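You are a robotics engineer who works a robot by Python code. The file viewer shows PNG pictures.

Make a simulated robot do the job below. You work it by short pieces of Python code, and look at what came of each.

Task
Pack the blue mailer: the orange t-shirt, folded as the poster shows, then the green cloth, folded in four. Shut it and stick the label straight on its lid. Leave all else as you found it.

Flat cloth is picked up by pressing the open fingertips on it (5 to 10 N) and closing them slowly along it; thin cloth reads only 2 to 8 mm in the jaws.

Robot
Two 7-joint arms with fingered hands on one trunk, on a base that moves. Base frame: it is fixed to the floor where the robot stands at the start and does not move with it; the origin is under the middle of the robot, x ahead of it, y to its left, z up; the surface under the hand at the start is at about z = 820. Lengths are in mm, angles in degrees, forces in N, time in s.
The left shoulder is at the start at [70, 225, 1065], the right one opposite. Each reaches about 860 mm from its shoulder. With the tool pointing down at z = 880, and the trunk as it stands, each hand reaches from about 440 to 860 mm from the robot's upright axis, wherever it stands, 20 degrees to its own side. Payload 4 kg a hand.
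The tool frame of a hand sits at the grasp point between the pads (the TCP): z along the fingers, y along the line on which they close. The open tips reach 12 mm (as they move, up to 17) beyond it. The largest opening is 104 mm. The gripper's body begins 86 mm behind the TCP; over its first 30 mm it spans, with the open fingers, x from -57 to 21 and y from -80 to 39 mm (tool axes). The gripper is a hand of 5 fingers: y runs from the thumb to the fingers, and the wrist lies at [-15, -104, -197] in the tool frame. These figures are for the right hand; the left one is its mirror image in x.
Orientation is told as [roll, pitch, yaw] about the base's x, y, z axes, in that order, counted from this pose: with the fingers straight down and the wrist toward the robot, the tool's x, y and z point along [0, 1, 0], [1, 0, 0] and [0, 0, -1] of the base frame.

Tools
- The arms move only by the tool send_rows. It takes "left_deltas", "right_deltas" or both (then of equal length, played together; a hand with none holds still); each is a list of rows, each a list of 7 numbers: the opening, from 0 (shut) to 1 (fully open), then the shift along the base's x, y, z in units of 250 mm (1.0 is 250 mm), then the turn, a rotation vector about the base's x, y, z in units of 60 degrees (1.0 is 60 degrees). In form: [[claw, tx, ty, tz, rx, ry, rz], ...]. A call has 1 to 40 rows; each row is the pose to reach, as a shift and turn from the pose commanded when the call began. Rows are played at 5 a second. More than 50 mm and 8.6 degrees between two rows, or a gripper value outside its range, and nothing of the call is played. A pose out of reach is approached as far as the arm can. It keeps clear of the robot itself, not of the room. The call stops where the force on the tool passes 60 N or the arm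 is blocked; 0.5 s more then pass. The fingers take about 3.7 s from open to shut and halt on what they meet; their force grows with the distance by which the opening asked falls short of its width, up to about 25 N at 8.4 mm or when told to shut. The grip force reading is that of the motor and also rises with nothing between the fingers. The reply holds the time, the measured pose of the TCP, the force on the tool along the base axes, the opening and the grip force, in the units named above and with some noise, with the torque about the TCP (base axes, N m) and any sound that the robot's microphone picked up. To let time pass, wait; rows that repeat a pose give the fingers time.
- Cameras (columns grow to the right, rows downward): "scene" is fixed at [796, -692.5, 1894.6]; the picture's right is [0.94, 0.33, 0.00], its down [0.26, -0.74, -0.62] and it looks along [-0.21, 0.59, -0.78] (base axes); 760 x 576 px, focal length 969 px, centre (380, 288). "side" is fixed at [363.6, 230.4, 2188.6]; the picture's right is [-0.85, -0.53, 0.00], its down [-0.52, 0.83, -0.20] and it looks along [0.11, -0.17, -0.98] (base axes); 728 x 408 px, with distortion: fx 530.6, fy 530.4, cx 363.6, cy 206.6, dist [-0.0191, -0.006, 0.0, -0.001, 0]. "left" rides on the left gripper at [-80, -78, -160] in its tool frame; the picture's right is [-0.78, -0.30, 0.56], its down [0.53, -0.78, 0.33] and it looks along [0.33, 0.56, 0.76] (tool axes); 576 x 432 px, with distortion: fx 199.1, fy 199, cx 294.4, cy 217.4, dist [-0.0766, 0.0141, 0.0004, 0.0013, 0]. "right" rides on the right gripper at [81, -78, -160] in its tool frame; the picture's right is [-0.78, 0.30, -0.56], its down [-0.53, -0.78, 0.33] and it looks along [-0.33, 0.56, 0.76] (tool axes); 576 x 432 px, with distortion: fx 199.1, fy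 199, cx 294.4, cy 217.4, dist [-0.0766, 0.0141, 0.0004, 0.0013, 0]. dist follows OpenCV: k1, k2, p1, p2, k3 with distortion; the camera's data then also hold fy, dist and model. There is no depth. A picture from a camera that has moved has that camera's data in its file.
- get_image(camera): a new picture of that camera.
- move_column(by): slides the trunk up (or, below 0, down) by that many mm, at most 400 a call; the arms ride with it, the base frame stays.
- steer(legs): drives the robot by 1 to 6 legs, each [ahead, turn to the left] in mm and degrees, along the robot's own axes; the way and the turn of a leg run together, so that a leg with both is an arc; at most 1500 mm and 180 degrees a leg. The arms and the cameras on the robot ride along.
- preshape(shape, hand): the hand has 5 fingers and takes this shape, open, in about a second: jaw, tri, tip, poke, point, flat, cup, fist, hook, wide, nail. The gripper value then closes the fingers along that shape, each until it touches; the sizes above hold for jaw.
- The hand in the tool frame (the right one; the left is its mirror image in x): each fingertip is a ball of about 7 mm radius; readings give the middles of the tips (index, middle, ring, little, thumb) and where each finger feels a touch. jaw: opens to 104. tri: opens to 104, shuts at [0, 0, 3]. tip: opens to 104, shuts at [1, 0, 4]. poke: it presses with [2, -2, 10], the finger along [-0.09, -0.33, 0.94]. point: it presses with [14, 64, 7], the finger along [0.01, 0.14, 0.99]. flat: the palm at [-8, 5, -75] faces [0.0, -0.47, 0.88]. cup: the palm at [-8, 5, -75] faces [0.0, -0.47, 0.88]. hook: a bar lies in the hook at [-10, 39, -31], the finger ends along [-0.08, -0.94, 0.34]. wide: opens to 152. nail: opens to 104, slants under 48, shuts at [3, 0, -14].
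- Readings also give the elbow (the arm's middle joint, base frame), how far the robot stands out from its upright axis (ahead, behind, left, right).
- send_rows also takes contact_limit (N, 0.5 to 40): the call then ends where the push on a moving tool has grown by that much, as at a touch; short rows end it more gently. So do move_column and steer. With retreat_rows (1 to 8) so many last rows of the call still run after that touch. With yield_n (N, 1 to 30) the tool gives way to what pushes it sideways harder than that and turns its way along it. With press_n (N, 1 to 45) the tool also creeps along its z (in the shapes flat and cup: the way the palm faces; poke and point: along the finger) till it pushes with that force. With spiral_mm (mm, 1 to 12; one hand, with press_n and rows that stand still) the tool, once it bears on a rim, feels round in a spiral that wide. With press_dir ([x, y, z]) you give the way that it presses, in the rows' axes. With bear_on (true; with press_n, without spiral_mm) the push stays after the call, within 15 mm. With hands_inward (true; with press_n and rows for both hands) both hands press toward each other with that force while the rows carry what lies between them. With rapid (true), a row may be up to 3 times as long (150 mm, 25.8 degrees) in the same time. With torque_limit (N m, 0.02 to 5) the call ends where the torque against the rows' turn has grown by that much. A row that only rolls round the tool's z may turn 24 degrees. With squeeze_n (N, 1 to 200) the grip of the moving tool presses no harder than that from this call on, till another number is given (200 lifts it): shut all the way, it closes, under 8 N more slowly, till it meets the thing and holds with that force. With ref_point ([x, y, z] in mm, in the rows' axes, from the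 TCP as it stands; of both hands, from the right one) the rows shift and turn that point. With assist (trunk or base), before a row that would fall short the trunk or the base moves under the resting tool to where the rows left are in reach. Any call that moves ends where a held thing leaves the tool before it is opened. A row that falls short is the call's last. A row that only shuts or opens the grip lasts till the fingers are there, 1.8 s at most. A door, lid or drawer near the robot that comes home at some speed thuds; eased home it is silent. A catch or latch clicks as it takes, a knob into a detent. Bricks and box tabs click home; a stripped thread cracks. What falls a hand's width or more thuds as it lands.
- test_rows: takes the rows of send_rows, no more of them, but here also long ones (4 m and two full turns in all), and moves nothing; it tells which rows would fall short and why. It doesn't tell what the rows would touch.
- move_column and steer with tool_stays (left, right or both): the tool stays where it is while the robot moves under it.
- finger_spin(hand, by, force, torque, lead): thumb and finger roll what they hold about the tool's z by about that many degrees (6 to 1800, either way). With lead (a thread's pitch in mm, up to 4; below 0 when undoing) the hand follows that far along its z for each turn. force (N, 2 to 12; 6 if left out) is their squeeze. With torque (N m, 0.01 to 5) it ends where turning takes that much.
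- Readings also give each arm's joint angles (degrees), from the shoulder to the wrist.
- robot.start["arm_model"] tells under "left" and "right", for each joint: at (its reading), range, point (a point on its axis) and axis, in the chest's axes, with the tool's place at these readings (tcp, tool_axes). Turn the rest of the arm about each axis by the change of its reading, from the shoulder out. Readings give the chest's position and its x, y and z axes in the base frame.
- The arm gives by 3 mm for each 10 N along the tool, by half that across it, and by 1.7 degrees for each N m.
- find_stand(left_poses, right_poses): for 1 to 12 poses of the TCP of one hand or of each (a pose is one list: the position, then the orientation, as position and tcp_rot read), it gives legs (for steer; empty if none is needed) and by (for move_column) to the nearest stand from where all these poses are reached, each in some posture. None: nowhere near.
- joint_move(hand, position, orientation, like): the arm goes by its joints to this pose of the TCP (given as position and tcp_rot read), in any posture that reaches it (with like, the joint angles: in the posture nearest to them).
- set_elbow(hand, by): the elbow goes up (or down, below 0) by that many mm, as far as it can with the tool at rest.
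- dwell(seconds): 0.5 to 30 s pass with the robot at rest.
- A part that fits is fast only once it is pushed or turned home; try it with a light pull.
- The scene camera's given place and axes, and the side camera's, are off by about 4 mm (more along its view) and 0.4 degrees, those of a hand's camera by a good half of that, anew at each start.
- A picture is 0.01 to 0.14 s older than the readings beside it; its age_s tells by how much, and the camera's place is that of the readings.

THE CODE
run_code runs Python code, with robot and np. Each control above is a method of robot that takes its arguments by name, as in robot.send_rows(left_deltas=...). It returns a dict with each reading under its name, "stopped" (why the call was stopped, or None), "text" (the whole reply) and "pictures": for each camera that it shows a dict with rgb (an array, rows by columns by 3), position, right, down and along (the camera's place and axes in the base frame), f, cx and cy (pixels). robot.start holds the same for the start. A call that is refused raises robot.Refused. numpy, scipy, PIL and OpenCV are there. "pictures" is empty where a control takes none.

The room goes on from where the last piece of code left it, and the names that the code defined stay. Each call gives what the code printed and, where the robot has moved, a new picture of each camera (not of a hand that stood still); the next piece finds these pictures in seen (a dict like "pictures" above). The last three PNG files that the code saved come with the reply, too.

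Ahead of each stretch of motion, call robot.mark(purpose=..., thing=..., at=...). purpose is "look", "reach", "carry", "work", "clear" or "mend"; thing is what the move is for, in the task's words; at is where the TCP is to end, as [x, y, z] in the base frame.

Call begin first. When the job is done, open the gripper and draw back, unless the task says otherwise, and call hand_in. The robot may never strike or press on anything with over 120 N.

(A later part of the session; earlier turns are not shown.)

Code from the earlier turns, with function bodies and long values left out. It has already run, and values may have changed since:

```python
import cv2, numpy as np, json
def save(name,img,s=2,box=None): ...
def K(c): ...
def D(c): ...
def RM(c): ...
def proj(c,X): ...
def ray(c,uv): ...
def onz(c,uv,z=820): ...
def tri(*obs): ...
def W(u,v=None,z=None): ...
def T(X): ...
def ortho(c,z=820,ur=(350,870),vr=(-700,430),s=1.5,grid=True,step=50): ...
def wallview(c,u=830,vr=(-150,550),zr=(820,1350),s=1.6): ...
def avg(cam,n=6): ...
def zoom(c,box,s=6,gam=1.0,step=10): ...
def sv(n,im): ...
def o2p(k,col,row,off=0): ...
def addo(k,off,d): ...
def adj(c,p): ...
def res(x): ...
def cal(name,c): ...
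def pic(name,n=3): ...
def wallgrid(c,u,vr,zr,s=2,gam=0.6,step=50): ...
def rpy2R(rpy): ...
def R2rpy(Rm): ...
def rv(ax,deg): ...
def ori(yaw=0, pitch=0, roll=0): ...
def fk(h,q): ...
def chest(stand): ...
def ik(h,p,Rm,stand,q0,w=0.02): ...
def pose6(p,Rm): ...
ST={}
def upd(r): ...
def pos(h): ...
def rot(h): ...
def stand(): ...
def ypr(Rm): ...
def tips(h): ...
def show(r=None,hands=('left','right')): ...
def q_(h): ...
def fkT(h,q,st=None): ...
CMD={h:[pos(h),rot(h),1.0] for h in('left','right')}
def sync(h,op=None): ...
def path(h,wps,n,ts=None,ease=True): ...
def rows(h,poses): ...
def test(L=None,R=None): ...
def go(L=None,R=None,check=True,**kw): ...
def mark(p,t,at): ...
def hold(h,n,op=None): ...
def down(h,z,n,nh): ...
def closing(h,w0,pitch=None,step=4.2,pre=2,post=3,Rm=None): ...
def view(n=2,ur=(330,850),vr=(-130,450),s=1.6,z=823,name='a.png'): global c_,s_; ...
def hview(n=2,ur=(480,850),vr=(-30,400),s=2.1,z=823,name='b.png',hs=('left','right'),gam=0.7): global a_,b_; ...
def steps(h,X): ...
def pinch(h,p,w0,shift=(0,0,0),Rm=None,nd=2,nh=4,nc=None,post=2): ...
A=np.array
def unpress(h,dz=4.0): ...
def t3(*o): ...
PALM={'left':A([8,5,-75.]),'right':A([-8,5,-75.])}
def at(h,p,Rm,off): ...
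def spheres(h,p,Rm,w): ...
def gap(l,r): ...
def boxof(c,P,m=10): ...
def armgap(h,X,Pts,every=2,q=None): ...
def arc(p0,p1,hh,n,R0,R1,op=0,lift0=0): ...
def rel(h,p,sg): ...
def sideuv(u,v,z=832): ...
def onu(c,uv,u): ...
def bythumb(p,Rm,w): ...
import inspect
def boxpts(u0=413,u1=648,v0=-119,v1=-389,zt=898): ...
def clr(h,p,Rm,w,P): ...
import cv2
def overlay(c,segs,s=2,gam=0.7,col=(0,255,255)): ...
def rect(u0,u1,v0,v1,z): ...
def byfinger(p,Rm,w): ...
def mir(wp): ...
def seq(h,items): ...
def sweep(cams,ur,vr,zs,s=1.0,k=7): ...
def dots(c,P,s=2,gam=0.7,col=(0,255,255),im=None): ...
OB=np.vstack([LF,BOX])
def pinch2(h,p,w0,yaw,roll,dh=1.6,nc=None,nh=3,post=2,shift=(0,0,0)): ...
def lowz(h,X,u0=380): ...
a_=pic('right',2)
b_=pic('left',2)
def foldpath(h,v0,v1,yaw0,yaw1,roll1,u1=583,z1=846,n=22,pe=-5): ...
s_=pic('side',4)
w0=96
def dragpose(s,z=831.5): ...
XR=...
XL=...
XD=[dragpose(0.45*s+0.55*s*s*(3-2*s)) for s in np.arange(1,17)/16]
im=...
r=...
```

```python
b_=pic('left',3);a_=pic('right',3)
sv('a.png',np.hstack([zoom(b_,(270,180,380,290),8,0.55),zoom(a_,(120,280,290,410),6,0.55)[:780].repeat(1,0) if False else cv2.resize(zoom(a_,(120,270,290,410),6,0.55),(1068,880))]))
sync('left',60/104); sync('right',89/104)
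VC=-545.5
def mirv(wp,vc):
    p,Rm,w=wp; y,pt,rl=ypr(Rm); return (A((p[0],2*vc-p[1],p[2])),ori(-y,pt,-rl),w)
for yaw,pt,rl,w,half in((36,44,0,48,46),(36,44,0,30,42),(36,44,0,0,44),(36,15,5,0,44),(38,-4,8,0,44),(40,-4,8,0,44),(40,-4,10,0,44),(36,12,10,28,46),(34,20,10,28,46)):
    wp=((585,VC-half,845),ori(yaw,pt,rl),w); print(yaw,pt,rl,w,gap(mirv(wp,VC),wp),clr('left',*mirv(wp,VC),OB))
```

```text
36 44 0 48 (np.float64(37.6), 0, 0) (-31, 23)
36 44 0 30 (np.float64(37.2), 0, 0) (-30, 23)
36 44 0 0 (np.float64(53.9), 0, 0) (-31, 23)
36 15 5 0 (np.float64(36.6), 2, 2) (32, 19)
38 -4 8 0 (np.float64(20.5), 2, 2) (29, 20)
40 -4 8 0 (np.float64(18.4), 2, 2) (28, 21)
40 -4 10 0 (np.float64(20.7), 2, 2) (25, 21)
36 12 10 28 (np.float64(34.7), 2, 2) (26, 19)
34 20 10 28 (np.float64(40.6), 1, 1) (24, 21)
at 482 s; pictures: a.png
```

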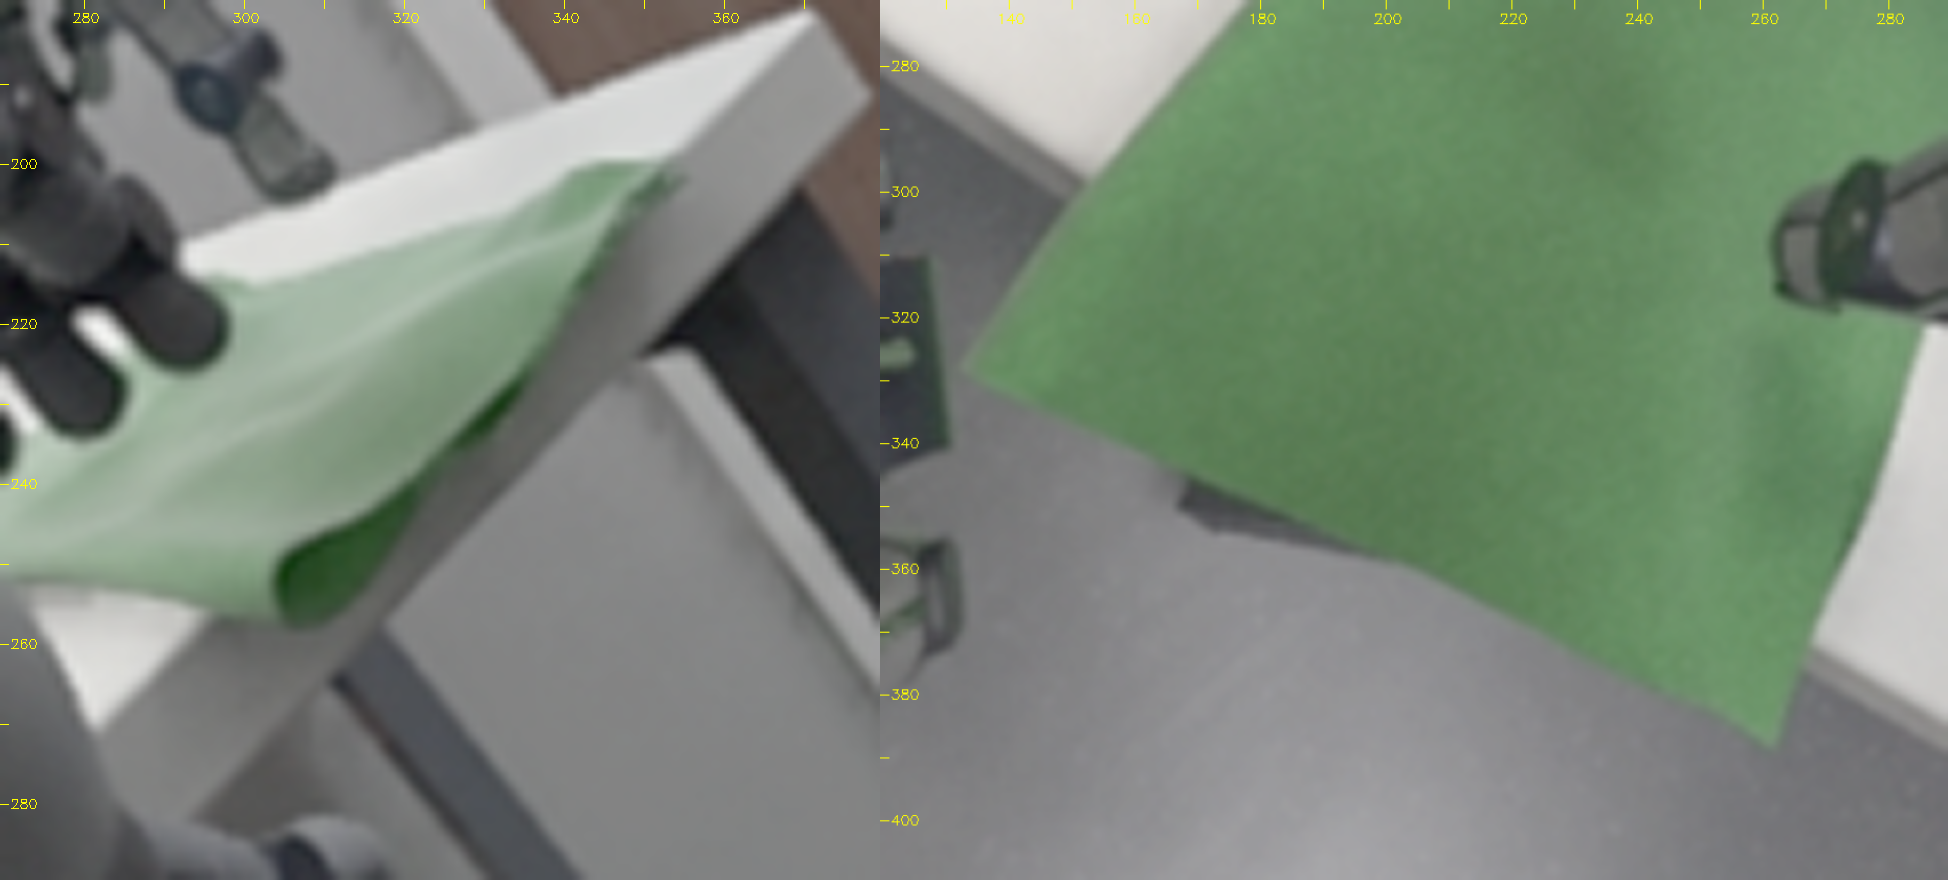

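```python
RLc=ori(-36,44,0);RRc=ori(36,44,0)
XR=path('right',[((420,-585,880),ori(22,24,0),70),bythumb((342,-606,845),ori(33,39,0),52),bythumb((344,-598,809),RRc,46),bythumb((375,-594,804),RRc,46)],14)
XL=hold('left',5)+path('left',[bythumb((340,-488,806),ori(-38,44,0),50),bythumb((374,-499,804),RLc,46)],9)
TL=[(376,811,44),(376,820,40),(376,829,36),(377,835,31),(381,836,26),(384,836,21),(385,836,16),(385,836,11),(385,836,6),(385,836,0),(385,836,0),(385,836,0),(385,836,0)]
TR=[(377,811,44),(377,820,40),(377,829,36),(379,835,31),(385,836,26),(390,836,21),(391,836,16),(391,836,11),(391,836,6),(391,836,0),(391,836,0),(391,836,0),(391,836,0)]
XL+=seq('left',[bythumb((u,-499,z),RLc,w) for u,z,w in TL]);XR+=seq('right',[bythumb((u,-594,z),RRc,w) for u,z,w in TR])
g=[float(gap((a[0],a[1],a[2]*104),(b[0],b[1],b[2]*104))[0]) for a,b in zip(XL,XR)]
print(g,lowz('right',XR,366),lowz('left',XL,360),steps('right',XR),steps('left',XL))
if min(g)>12:
    mark('reach','green cloth',((XL[-1][0]+XR[-1][0])/2))
    r=go(L=XL,R=XR)
    a_=pic('right',2);b_=pic('left',2)
    sv('a.png',np.hstack([zoom(b_,(250,130,420,300),5.5,0.55),zoom(a_,(170,130,340,300),5.5,0.55)]))
    view(2,(330,650),(-690,-380),2.6,825,name='b.png')
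```

```text
[72.1, 71.6, 73.8, 79.6, 88.6, 90.7, 83.2, 64.0, 48.3, 38.7, 29.4, 25.5, 20.7, 18.2, 19.9, 23.2, 26.6, 30.9, 35.2, 39.6, 43.8, 48.0, 52.2, 57.3, 57.3, 57.3, 57.3] [852, 853, 853, 853, 852, 851, 848, 884, 881, 872, 849, 840, 796, 795, 802, 811, 820, 826, 827, 827, 827, 827, 827, 827, 827, 827, 827] [858, 858, 858, 858, 858, 855, 852, 848, 844, 842, 840, 795, 795, 795, 802, 811, 820, 826, 827, 827, 827, 827, 827, 827, 827, 827, 827] (np.float64(24.4), np.float64(4.6)) (np.float64(10.8), np.float64(1.0))
test: every row is in reach
t 487.8 stopped: None
  > left_mean force: [-0.76, -2.43, 0.57]
  > right_mean force: [-2.45, -0.63, -2.02]
  > left joints allow a turn about the tool's z of: [140.0, -70.0]
  > right joints allow a turn about the tool's z of: [70.0, -30.0]
stand [ -20.9 -374.5    2.9 1145.9]
left [ 387.6 -501.1  842.8] ypr [-36.2  44.1   0.2] F [-1.4 -2.2  0.6] w 0.0 g 24.5 elbow [237. -54. 899.] q [ 40.  18. -93. 117. -38. -60.  78.]
right [ 394.  -591.8  842.7] ypr [35.7 43.8  0.3] F [-2.5  0.1 -2.1] w 0.0 g 25.1 elbow [  92. -923. 1111.] q [ 11.  87. -65. 128. -92. -34. 148.]
at 488 s; pictures: scene, right, left, side, a.png, b.png
```

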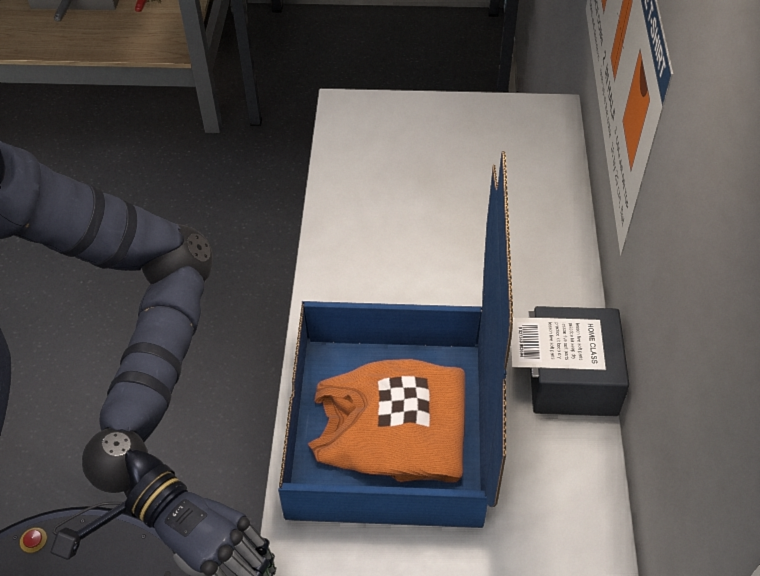

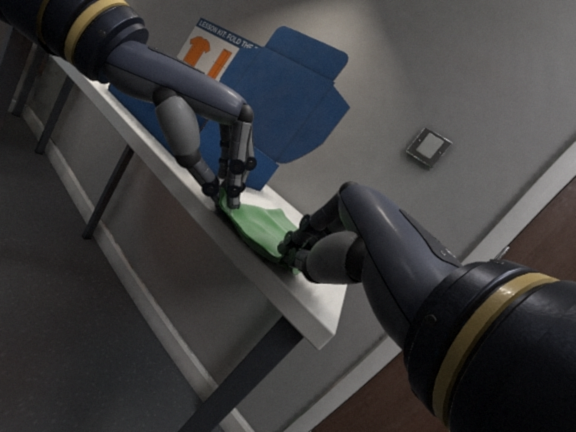

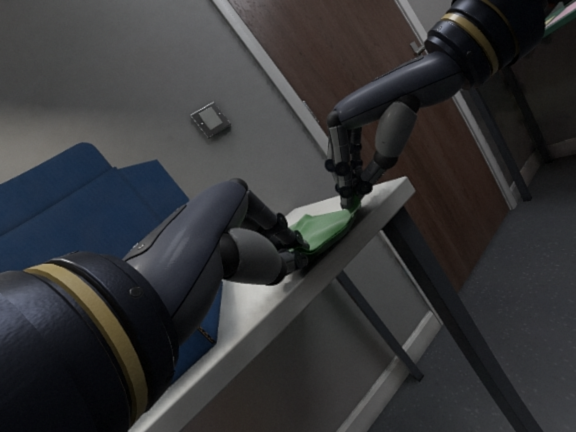

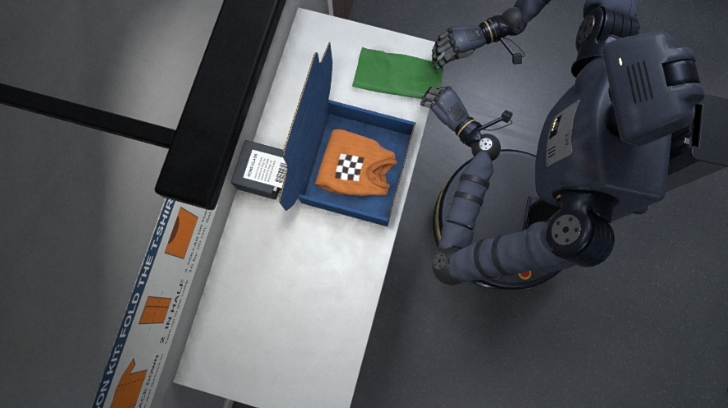

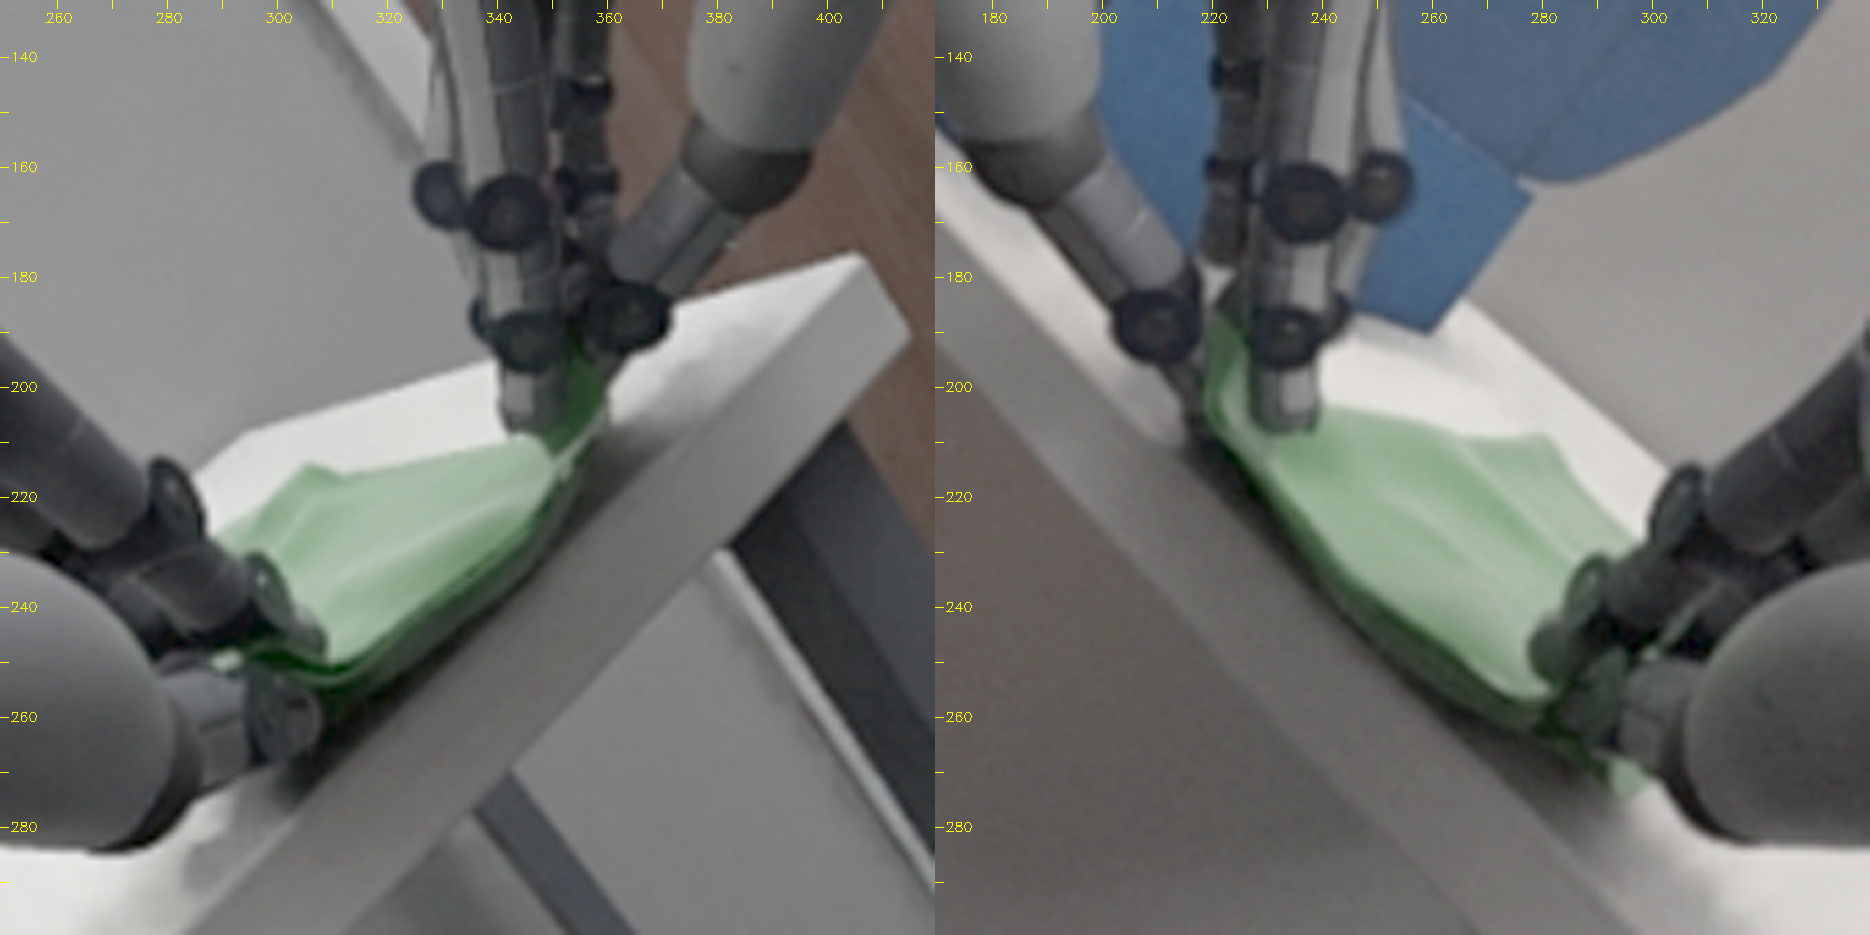

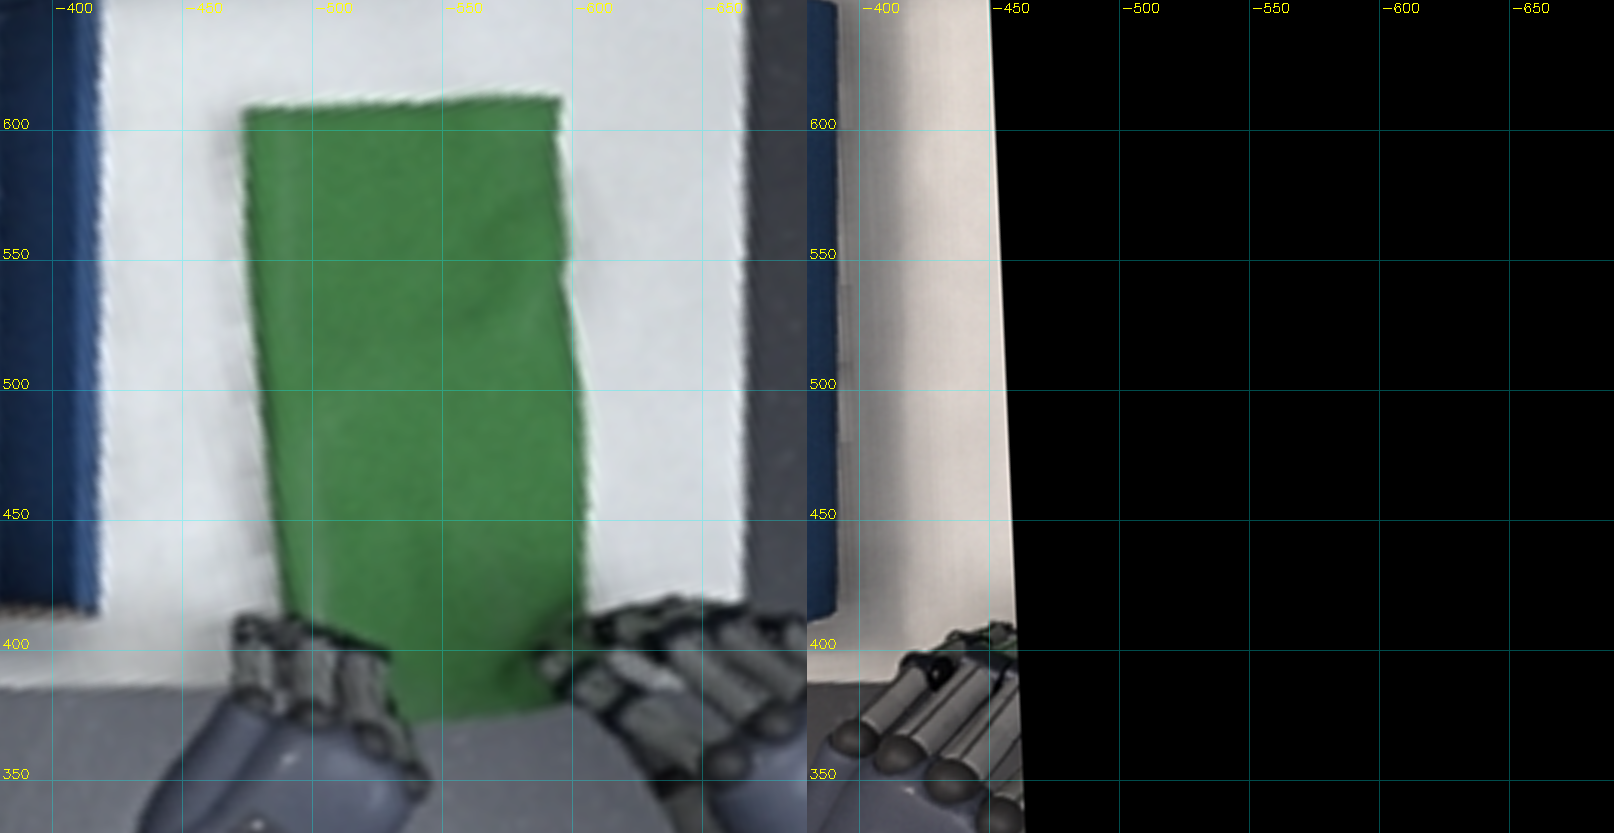

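```python
XL=foldpath('left',-501,-490,-36,-38,-8,u1=577,z1=856,pe=-4);XR=foldpath('right',-592,-581,36,38,8,u1=582,z1=856,pe=-4)
g=[float(gap((a[0],a[1],0),(b[0],b[1],0))[0]) for a,b in zip(XL,XR)]
print(g,[clr('left',x[0],x[1],0,OB)[0] for x in XL],armgap('left',XL,OB[::2]))
mark('work','green cloth',(580,-536,856))
if min(g)>12: r=go(L=XL,R=XR)
hview(3,(440,680),(-660,-420),3.6,832)
```

```text
[57.2, 57.1, 56.9, 56.8, 56.5, 54.1, 51.5, 48.7, 45.8, 42.9, 40.0, 37.1, 34.5, 31.9, 29.5, 28.0, 26.9, 25.9, 25.0, 24.4, 24.0, 23.7] [49, 51, 51, 52, 55, 62, 62, 65, 71, 75, 76, 76, 73, 70, 66, 54, 46, 39, 33, 29, 27, 25] [(128, 49), (112, 51), (97, 55), (92, 62), (98, 71), (108, 76), (115, 73), (115, 66), (111, 46), (101, 34), (80, 27), (71, 25)]
test: every row is in reach
t 494.3 stopped: None
  > left joints allow a turn about the tool's z of: [50.0, -70.0]
  > right joints allow a turn about the tool's z of: [180.0, -90.0]
stand [ -20.7 -374.5    2.9 1146.3]
left [ 577.  -490.5  855.7] ypr [-38.1  -3.8  -7.7] F [-0.9 -1.5 -1.2] w 0.0 g 24.6 elbow [ 353. -147. 1047.] q [ 72.   0. -77.  65.  62. -60.  25.]
right [ 582.1 -581.1  856.3] ypr [37.8 -4.1  7.9] F [-2.4  2.  -0.6] w 0.0 g 24.9 elbow [ 272. -832. 1052.] q [ 62.  52. -65.  88.  82. -59.  -2.]
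at 494 s; pictures: scene, right, left, side, b.png
```

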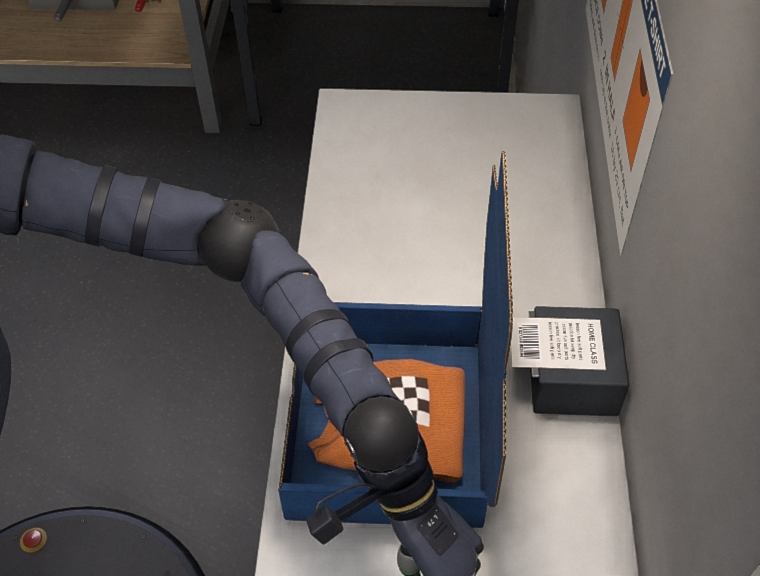

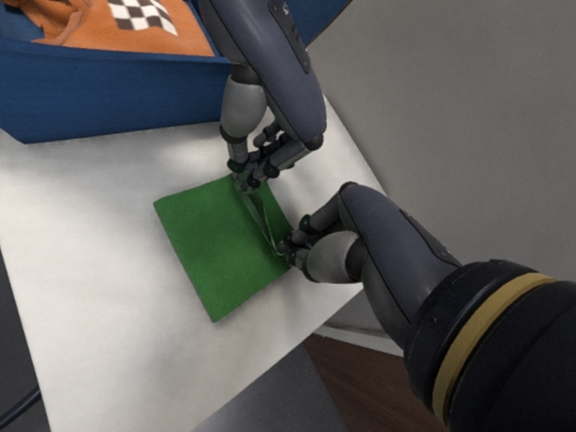

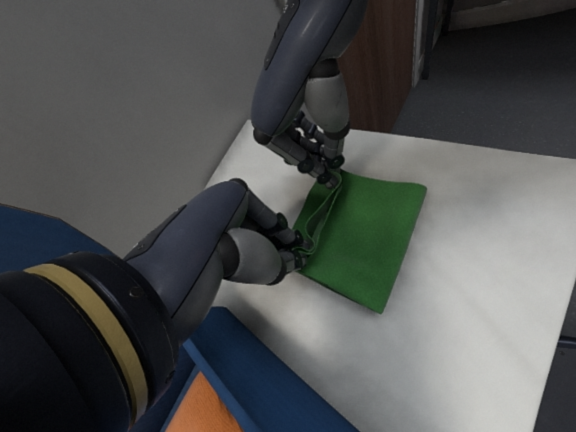

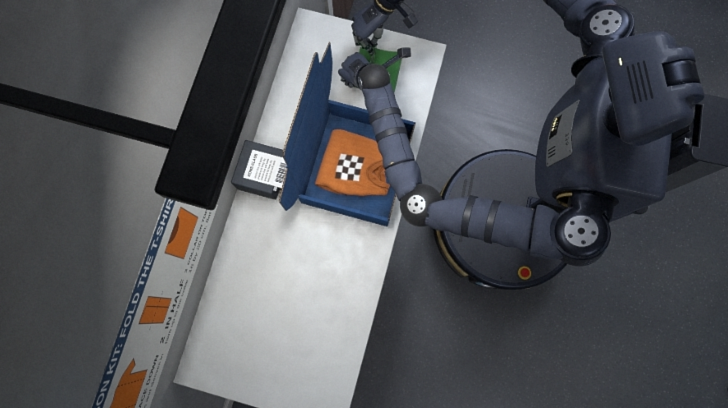

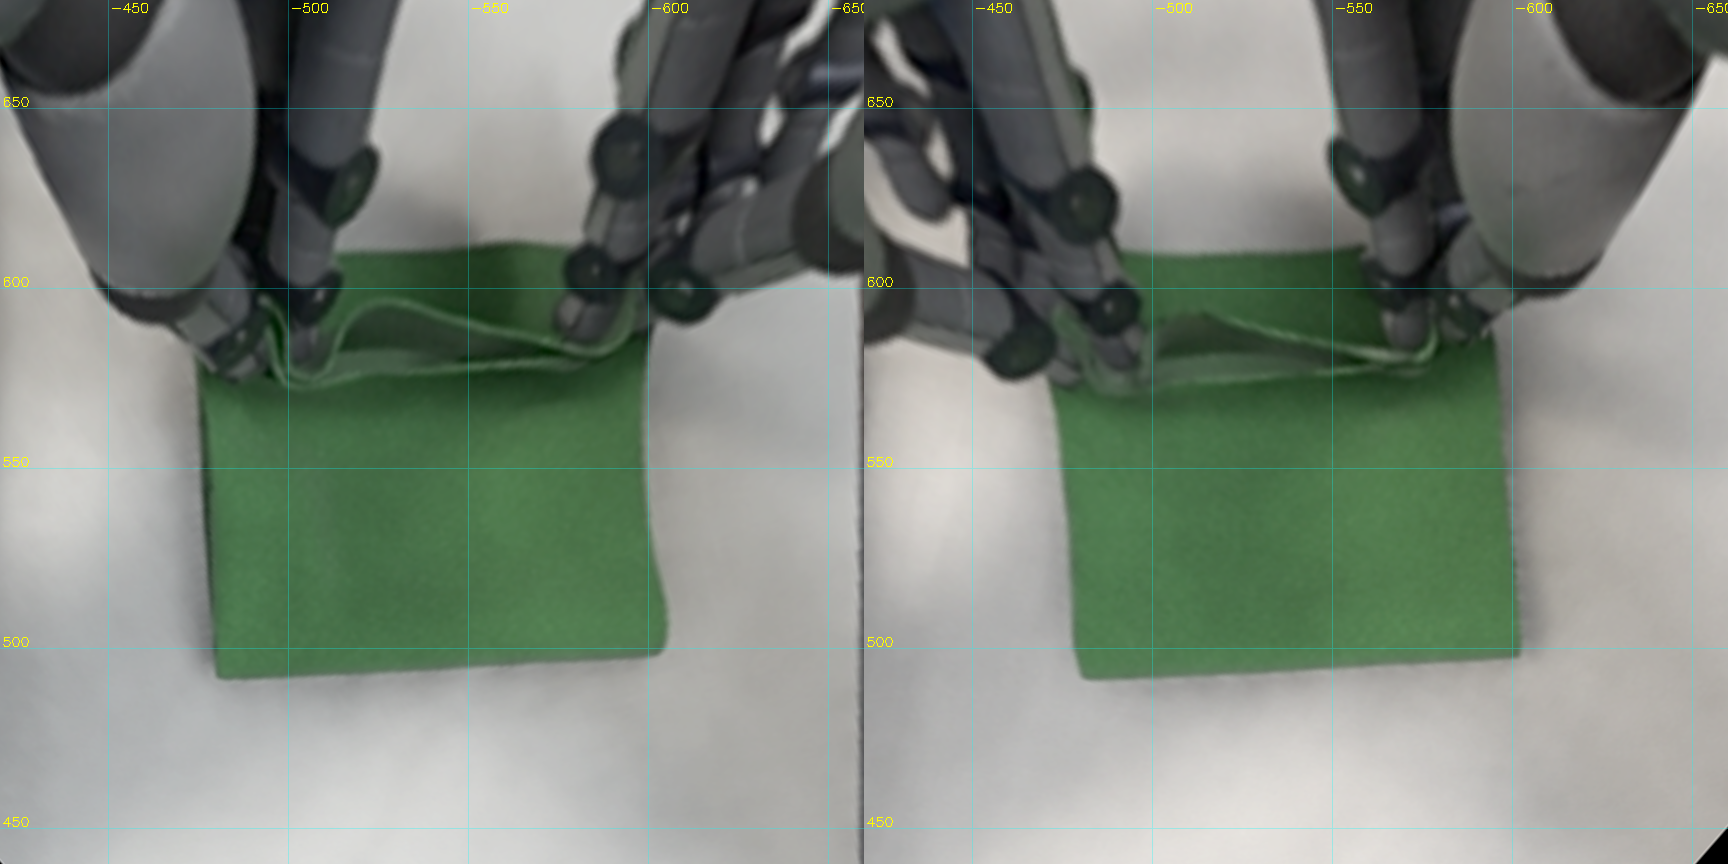

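```python
wl=[((578,-490,851),ori(-38,-3,-8),0),((579,-490,847),ori(-38,-1,-8),0)]
wr=[((583,-581,851),ori(38,-3,8),0),((584,-581,847),ori(38,-1,8),0)]
for i in range(1,7):
    s=i/6
    wl.append(bythumb((574+2*s,-487,843.5),ori(-38+10*s,-1+15*s,-8-2*s),26*s)); wr.append(bythumb((579+2*s,-585,843.5),ori(38-10*s,-1+15*s,8+2*s),26*s))
for i in range(1,6):
    s=i/5
    wl.append(bythumb((576+26*s,-487,843),ori(-28,14+8*s,-10),26)); wr.append(bythumb((581+25*s,-585,843),ori(28,14+8*s,10),26))
for du,dz,pt in((1,8,22),(-2,24,22),(-16,42,22),(-34,54,22)):
    wl.append(bythumb((602+du,-487,843+dz),ori(-28,pt,-10+dz*0.15),26)); wr.append(bythumb((606+du,-585-dz*0.2,843+dz),ori(28,pt,10-dz*0.15),26))
XL=seq('left',wl);XR=seq('right',wr)
cl=[clr('left',*x,OB)[0] for x in wl];g=[float(gap(a,b)[0]) for a,b in zip(wl,wr)]
print(cl,g,steps('left',XL))
if min(cl)>=3 and min(g)>12:
    mark('work','green cloth',(618,-536,850))
    r=go(L=XL,R=XR)
    hview(3,(440,680),(-660,-420),3.6,832)
```

```text
[26, 27, 26, 23, 21, 19, 18, 17, 14, 11, 8, 6, 4, 1, 0, 11, 22] [24.6, 26.4, 26.0, 27.0, 28.4, 30.0, 31.9, 32.5, 33.3, 34.1, 35.0, 35.9, 36.9, 37.8, 39.5, 35.6, 28.0] (np.float64(22.8), np.float64(3.0))
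at 494 s; pictures: none, as the robot has not moved
```

```python
wl=wl[:2];wr=wr[:2]
for i in range(1,7):
    s=i/6
    wl.append(bythumb((574+2*s,-487,843.5),ori(-38+9*s,-1+15*s,-8+2*s),26*s)); wr.append(bythumb((579+2*s,-585,843.5),ori(38-9*s,-1+15*s,8+2*s),26*s))
for i in range(1,6):
    s=i/5
    wl.append(bythumb((576+25*s,-487,843),ori(-29,14+8*s,-6+5*s),26)); wr.append(bythumb((581+25*s,-585,843),ori(29,14+8*s,10),26))
for du,dz,pt in((0,8,22),(-5,24,22),(-20,42,22),(-38,54,22)):
    wl.append(bythumb((601+du,-487,843+dz),ori(-29,pt,-1),26)); wr.append(bythumb((606+du,-585-dz*0.2,843+dz),ori(29,pt,10-dz*0.1),26))
XL=seq('left',wl);XR=seq('right',wr)
cl=[clr('left',*x,OB)[0] for x in wl];g=[float(gap(a,b)[0]) for a,b in zip(wl,wr)]
print(cl,g,steps('left',XL))
if min(cl)>=3 and min(g)>12:
    mark('work','green cloth',(618,-536,850))
    r=go(L=XL,R=XR)
    hview(3,(440,680),(-660,-420),3.6,832)
```

```text
[26, 27, 26, 24, 23, 22, 21, 21, 19, 17, 15, 14, 12, 10, 9, 18, 27] [24.6, 26.4, 25.4, 25.8, 26.5, 27.4, 28.6, 30.0, 30.6, 31.2, 31.8, 32.5, 33.2, 34.5, 37.2, 39.4, 38.2] (np.float64(23.4), np.float64(3.0))
test: every row is in reach
t 498.2 stopped: None
  > left joints allow a turn about the tool's z of: [40.0, -70.0]
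  > right joints allow a turn about the tool's z of: [150.0, 0.0]
stand [ -21.2 -374.6    2.9 1146.5]
left [ 577.3 -495.4  906.7] ypr [-29.2  22.   -0.6] F [-1.4 -1.2 -0.5] w 26.0 g 0.1 elbow [ 339. -104. 1018.] q [ 66.   8. -78.  90.  20. -58.  57.]
right [ 583.4 -587.9  907.6] ypr [28.7 22.3  4.9] F [-3.3  0.4 -1.9] w 25.1 g 0.1 elbow [ 198. -881. 1056.] q [ 50.  65. -58. 107.  62. -31.  18.]
at 498 s; pictures: scene, right, left, side, b.png
```

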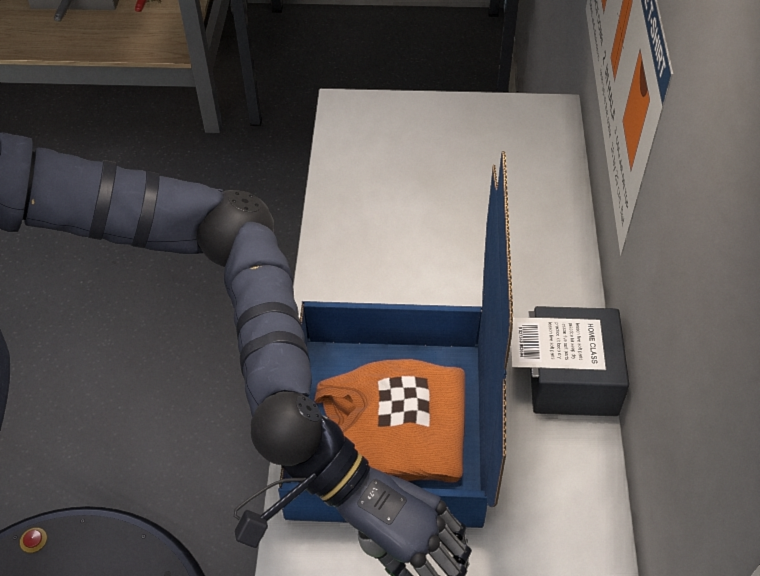

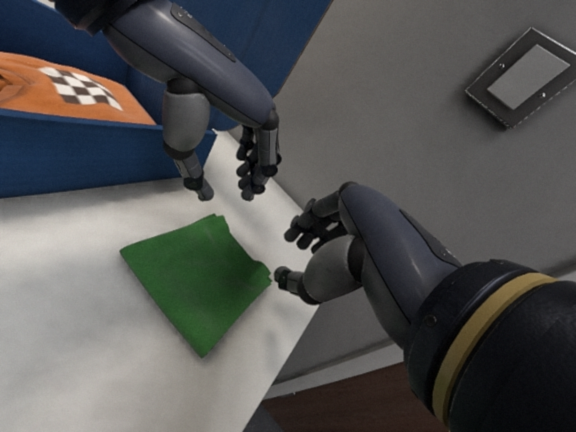

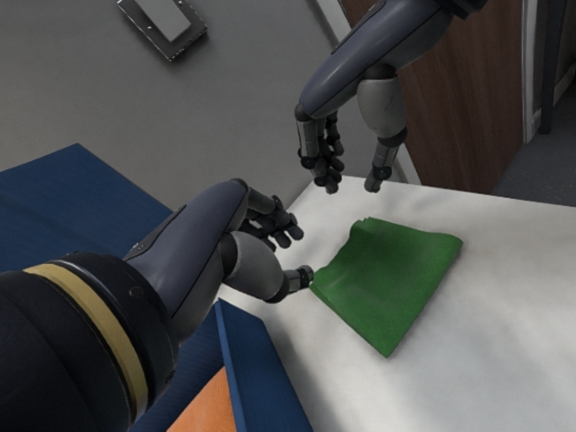

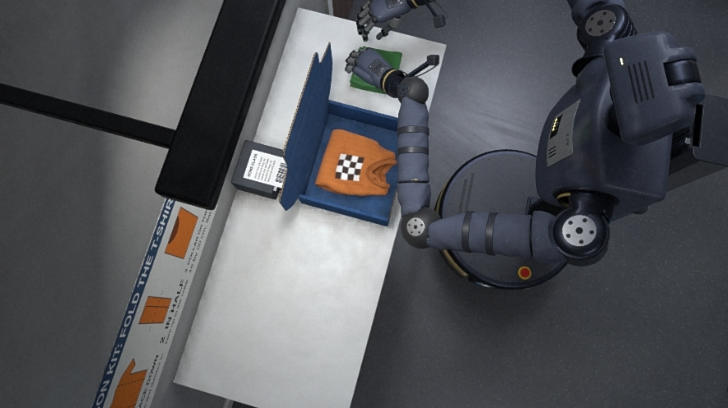

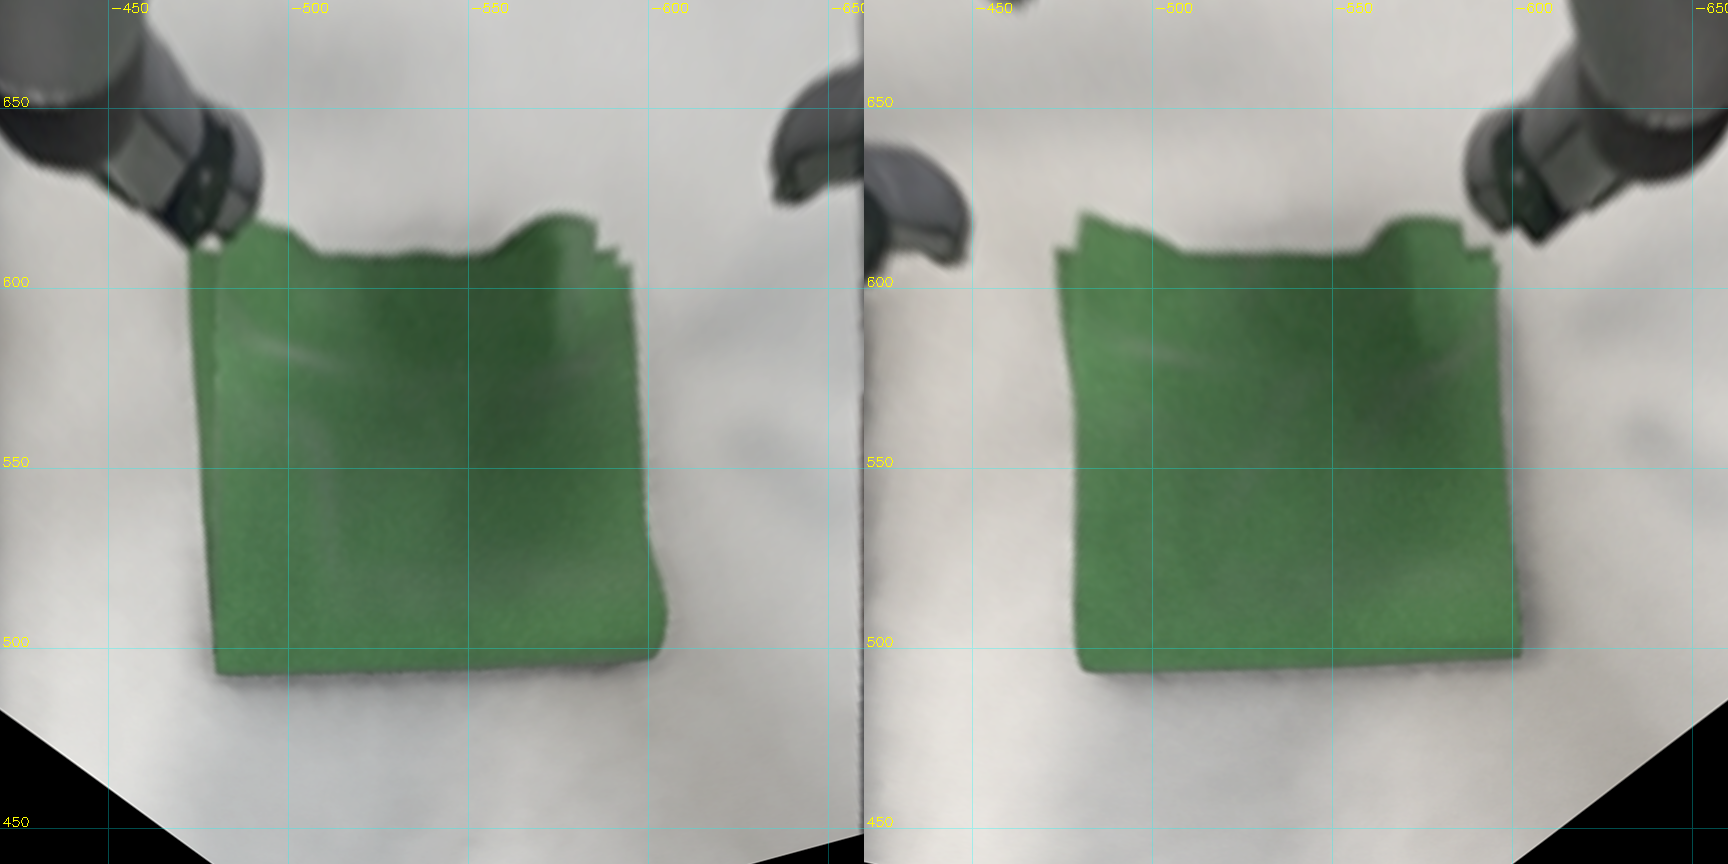

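```python
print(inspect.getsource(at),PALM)
sync('left',26/104); sync('right',25/104)
RRc=ori(12,44,0)
XR=path('right',[((480,-660,915),ori(26,28,2),36),bythumb((350,-700,870),ori(22,38,0),48),bythumb((325,-690,830),ori(20,44,0),52)],13)
XL=path('left',[((530,-505,890),ori(-20,29,0),26)],7); XL+=[XL[-1]]*6
print(min(float(gap((a[0],a[1],a[2]*104),(b[0],b[1],b[2]*104))[0]) for a,b in zip(XL,XR)),steps('right',XR),lowz('right',XR,380))
Rf=ori(-18,31,0)
print(at('left',(503,-523,870),Rf,PALM['left']))
mark('reach','green cloth',XR[-1][0])
r=go(L=XL,R=XR)
r=robot.preshape(shape='flat',hand='left'); show(r,['left']); print(tips('left'),ST['left_fingertips'])
```

```text
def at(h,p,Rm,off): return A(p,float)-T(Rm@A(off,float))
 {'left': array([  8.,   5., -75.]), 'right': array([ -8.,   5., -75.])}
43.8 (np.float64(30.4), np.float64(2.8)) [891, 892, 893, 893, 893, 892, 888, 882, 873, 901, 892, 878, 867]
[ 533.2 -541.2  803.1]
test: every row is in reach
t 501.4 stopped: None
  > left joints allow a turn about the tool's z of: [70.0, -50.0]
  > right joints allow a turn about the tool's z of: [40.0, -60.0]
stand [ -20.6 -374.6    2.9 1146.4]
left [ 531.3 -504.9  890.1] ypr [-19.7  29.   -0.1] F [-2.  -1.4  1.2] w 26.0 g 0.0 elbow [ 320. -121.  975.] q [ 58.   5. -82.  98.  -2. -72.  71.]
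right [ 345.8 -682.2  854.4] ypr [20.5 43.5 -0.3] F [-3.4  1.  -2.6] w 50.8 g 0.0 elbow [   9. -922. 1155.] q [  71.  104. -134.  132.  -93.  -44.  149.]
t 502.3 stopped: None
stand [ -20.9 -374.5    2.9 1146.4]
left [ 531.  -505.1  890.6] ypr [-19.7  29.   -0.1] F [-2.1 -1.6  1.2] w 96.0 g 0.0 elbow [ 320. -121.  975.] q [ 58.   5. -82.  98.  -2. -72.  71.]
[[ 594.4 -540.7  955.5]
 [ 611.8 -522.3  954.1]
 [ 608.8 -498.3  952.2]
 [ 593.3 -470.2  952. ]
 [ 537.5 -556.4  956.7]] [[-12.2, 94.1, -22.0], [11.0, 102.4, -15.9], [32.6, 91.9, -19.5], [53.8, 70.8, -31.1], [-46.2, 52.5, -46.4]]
at 502 s; pictures: scene, right, left, side
```

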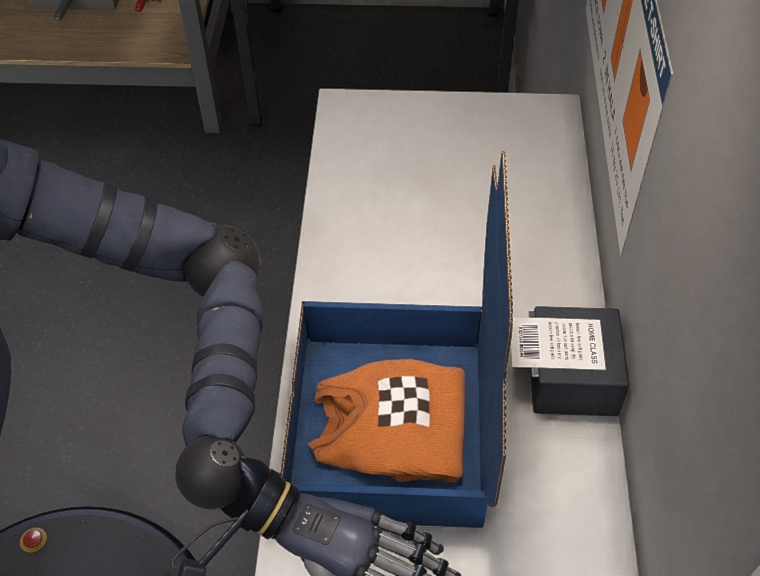

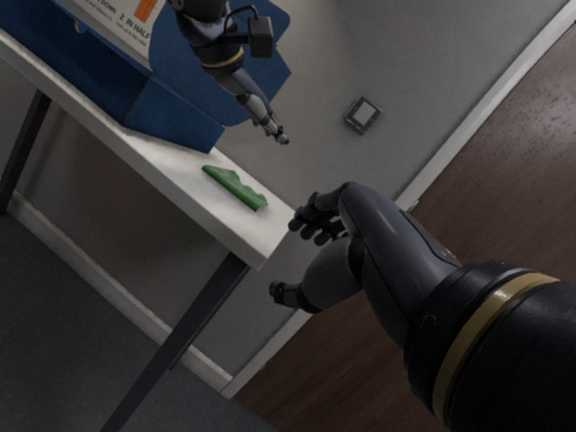

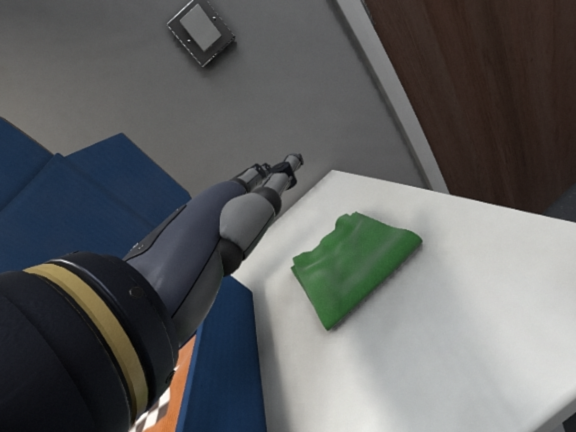

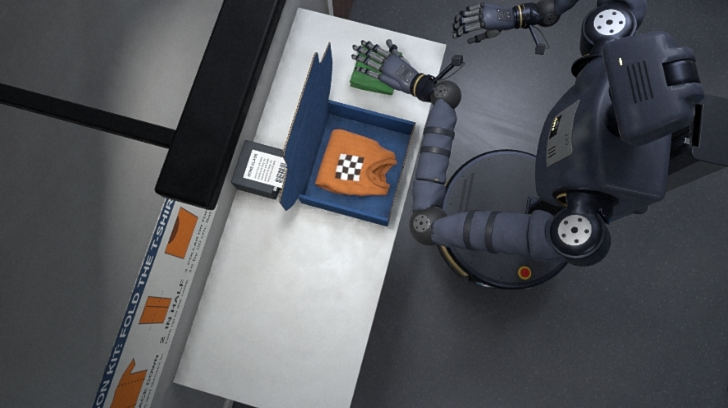

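```python
sync('left',1.0)
Rf=ori(-18,31.5,0); P=lambda u,v,z,Rm=Rf: (at('left',(u,v,z),Rm,PALM['left']),Rm,1.0)
XL=path('left',[(P(498,-517,900)[0],Rf),(P(498,-519,858)[0],Rf)],7)
mark('work','green cloth',P(498,-519,836)[0])
r=go(L=XL)
X=[P(498,-519,851),P(498,-519,845),P(498,-519,841)]+[P(498,-519,840)]*4
n=13
for i in range(1,n+1):
    s=i/n; s=0.45*s+0.55*s*s*(3-2*s); X.append(P(498-140*s,-519-8*s,840))
if r and not r['stopped'] and test(L=X):
    r=go(L=X,check=False,press_n=12)
    print(tips('left'),ST['left_ft_torque'])
```

```text
test: every row is in reach
t 504.1 stopped: None
  > left joints allow a turn about the tool's z of: [120.0, -30.0]
stand [ -20.8 -374.6    2.9 1146.6]
left [ 528.3 -537.5  790.5] ypr [-18.3  31.4  -0.1] F [ 0.  -2.  -0.4] w 96.0 g 0.0 elbow [ 290. -160.  934.] q [ 50.  -1. -89.  83. -18. -64.  83.]
test: every row is in reach
t 508.6 stopped: None
  > left joints allow a turn about the tool's z of: [110.0, -20.0]
stand [ -21.5 -374.3    2.9 1146.5]
left [ 389.4 -547.3  758.8] ypr [-17.8  31.9  -0.9] F [-0.5 -0.5  7.3] w 96.0 g 0.2 elbow [ 224. -161.  874.] q [ 35.  -1. -95.  95. -33. -78.  83.]
[[ 451.2 -578.   831.3]
 [ 468.4 -560.8  832.2]
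 [ 467.  -536.7  829.6]
 [ 449.7 -508.7  828.6]
 [ 399.5 -593.   830.5]] [-0.29, -0.15, 0.19]
at 509 s; pictures: scene, left, side
```

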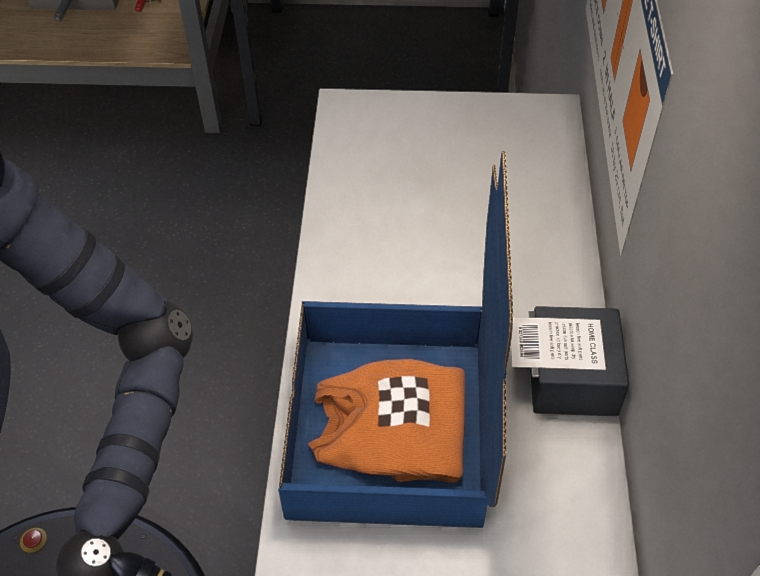

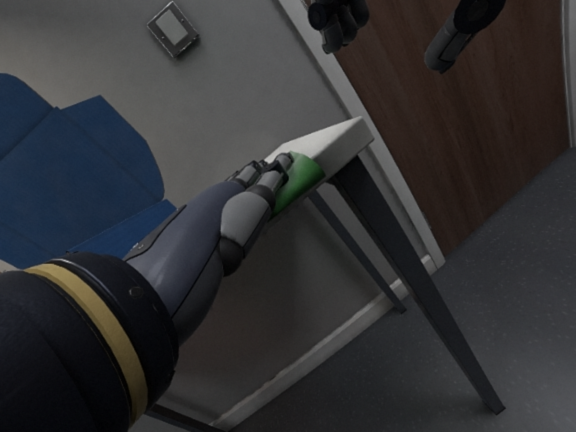

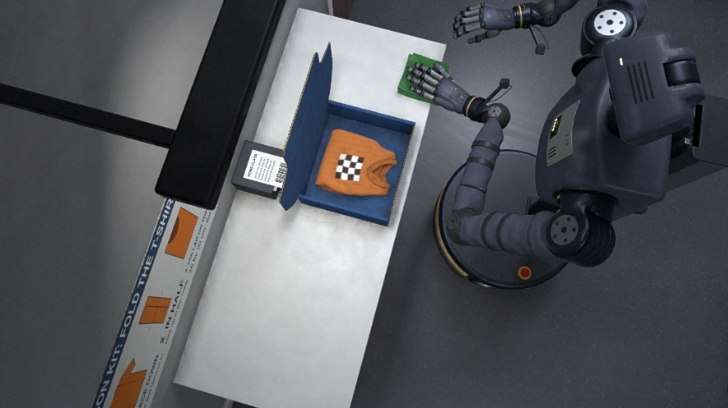

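```python
sync('left',1.0); CMD['left'][0][2]-=3; sync('right',51/104)
XL=path('left',[(P(358,-526,850)[0],Rf),(P(345,-500,925)[0],Rf),(P(330,-280,985)[0],Rf),(P(335,-30,1000,ori(-20,31,0))[0],ori(-20,31,0))],22)
XR=hold('right',9)+path('right',[bythumb((320,-610,815),ori(16,44,0),54),bythumb((330,-546,797),RRc,54)],13)
g=[float(gap((a[0],a[1],104),(b[0],b[1],b[2]*104))[0]) for a,b in zip(XL,XR)]
print(g,steps('left',XL),lowz('right',XR,345))
mark('reach','green cloth',XR[-1][0])
r=go(L=XL,R=XR)
a_=pic('right',3)
view(3,(320,520),(-660,-440),4,830,name='b.png')
sv('a.png',zoom(a_,(170,140,370,330),5,0.55))
```

```text
[62.4, 56.7, 54.4, 58.7, 70.2, 86.2, 109.5, 139.0, 173.4, 204.1, 232.7, 257.2, 277.4, 296.1, 313.2, 328.8, 342.5, 354.9, 366.0, 375.8, 384.5, 392.0] (np.float64(38.7), np.float64(0.5)) [867, 867, 867, 867, 867, 867, 867, 867, 867, 866, 865, 863, 861, 859, 856, 853, 850, 847, 843, 840, 837, 835]
test: left hand would fall short: row 11, 12, 13, 14, 15, 16, 17, 18, 19, 20, 21, 22 (row 11: joint 4 at its end (1 is at the shoulder); short by 15.0 mm and 0.0 degrees; another posture of the arm reaches the last pose; with assist the robot looks for a place from which the rows are in reach)
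NOT SENT
at 509 s; pictures: scene, side, b.png, a.png
```

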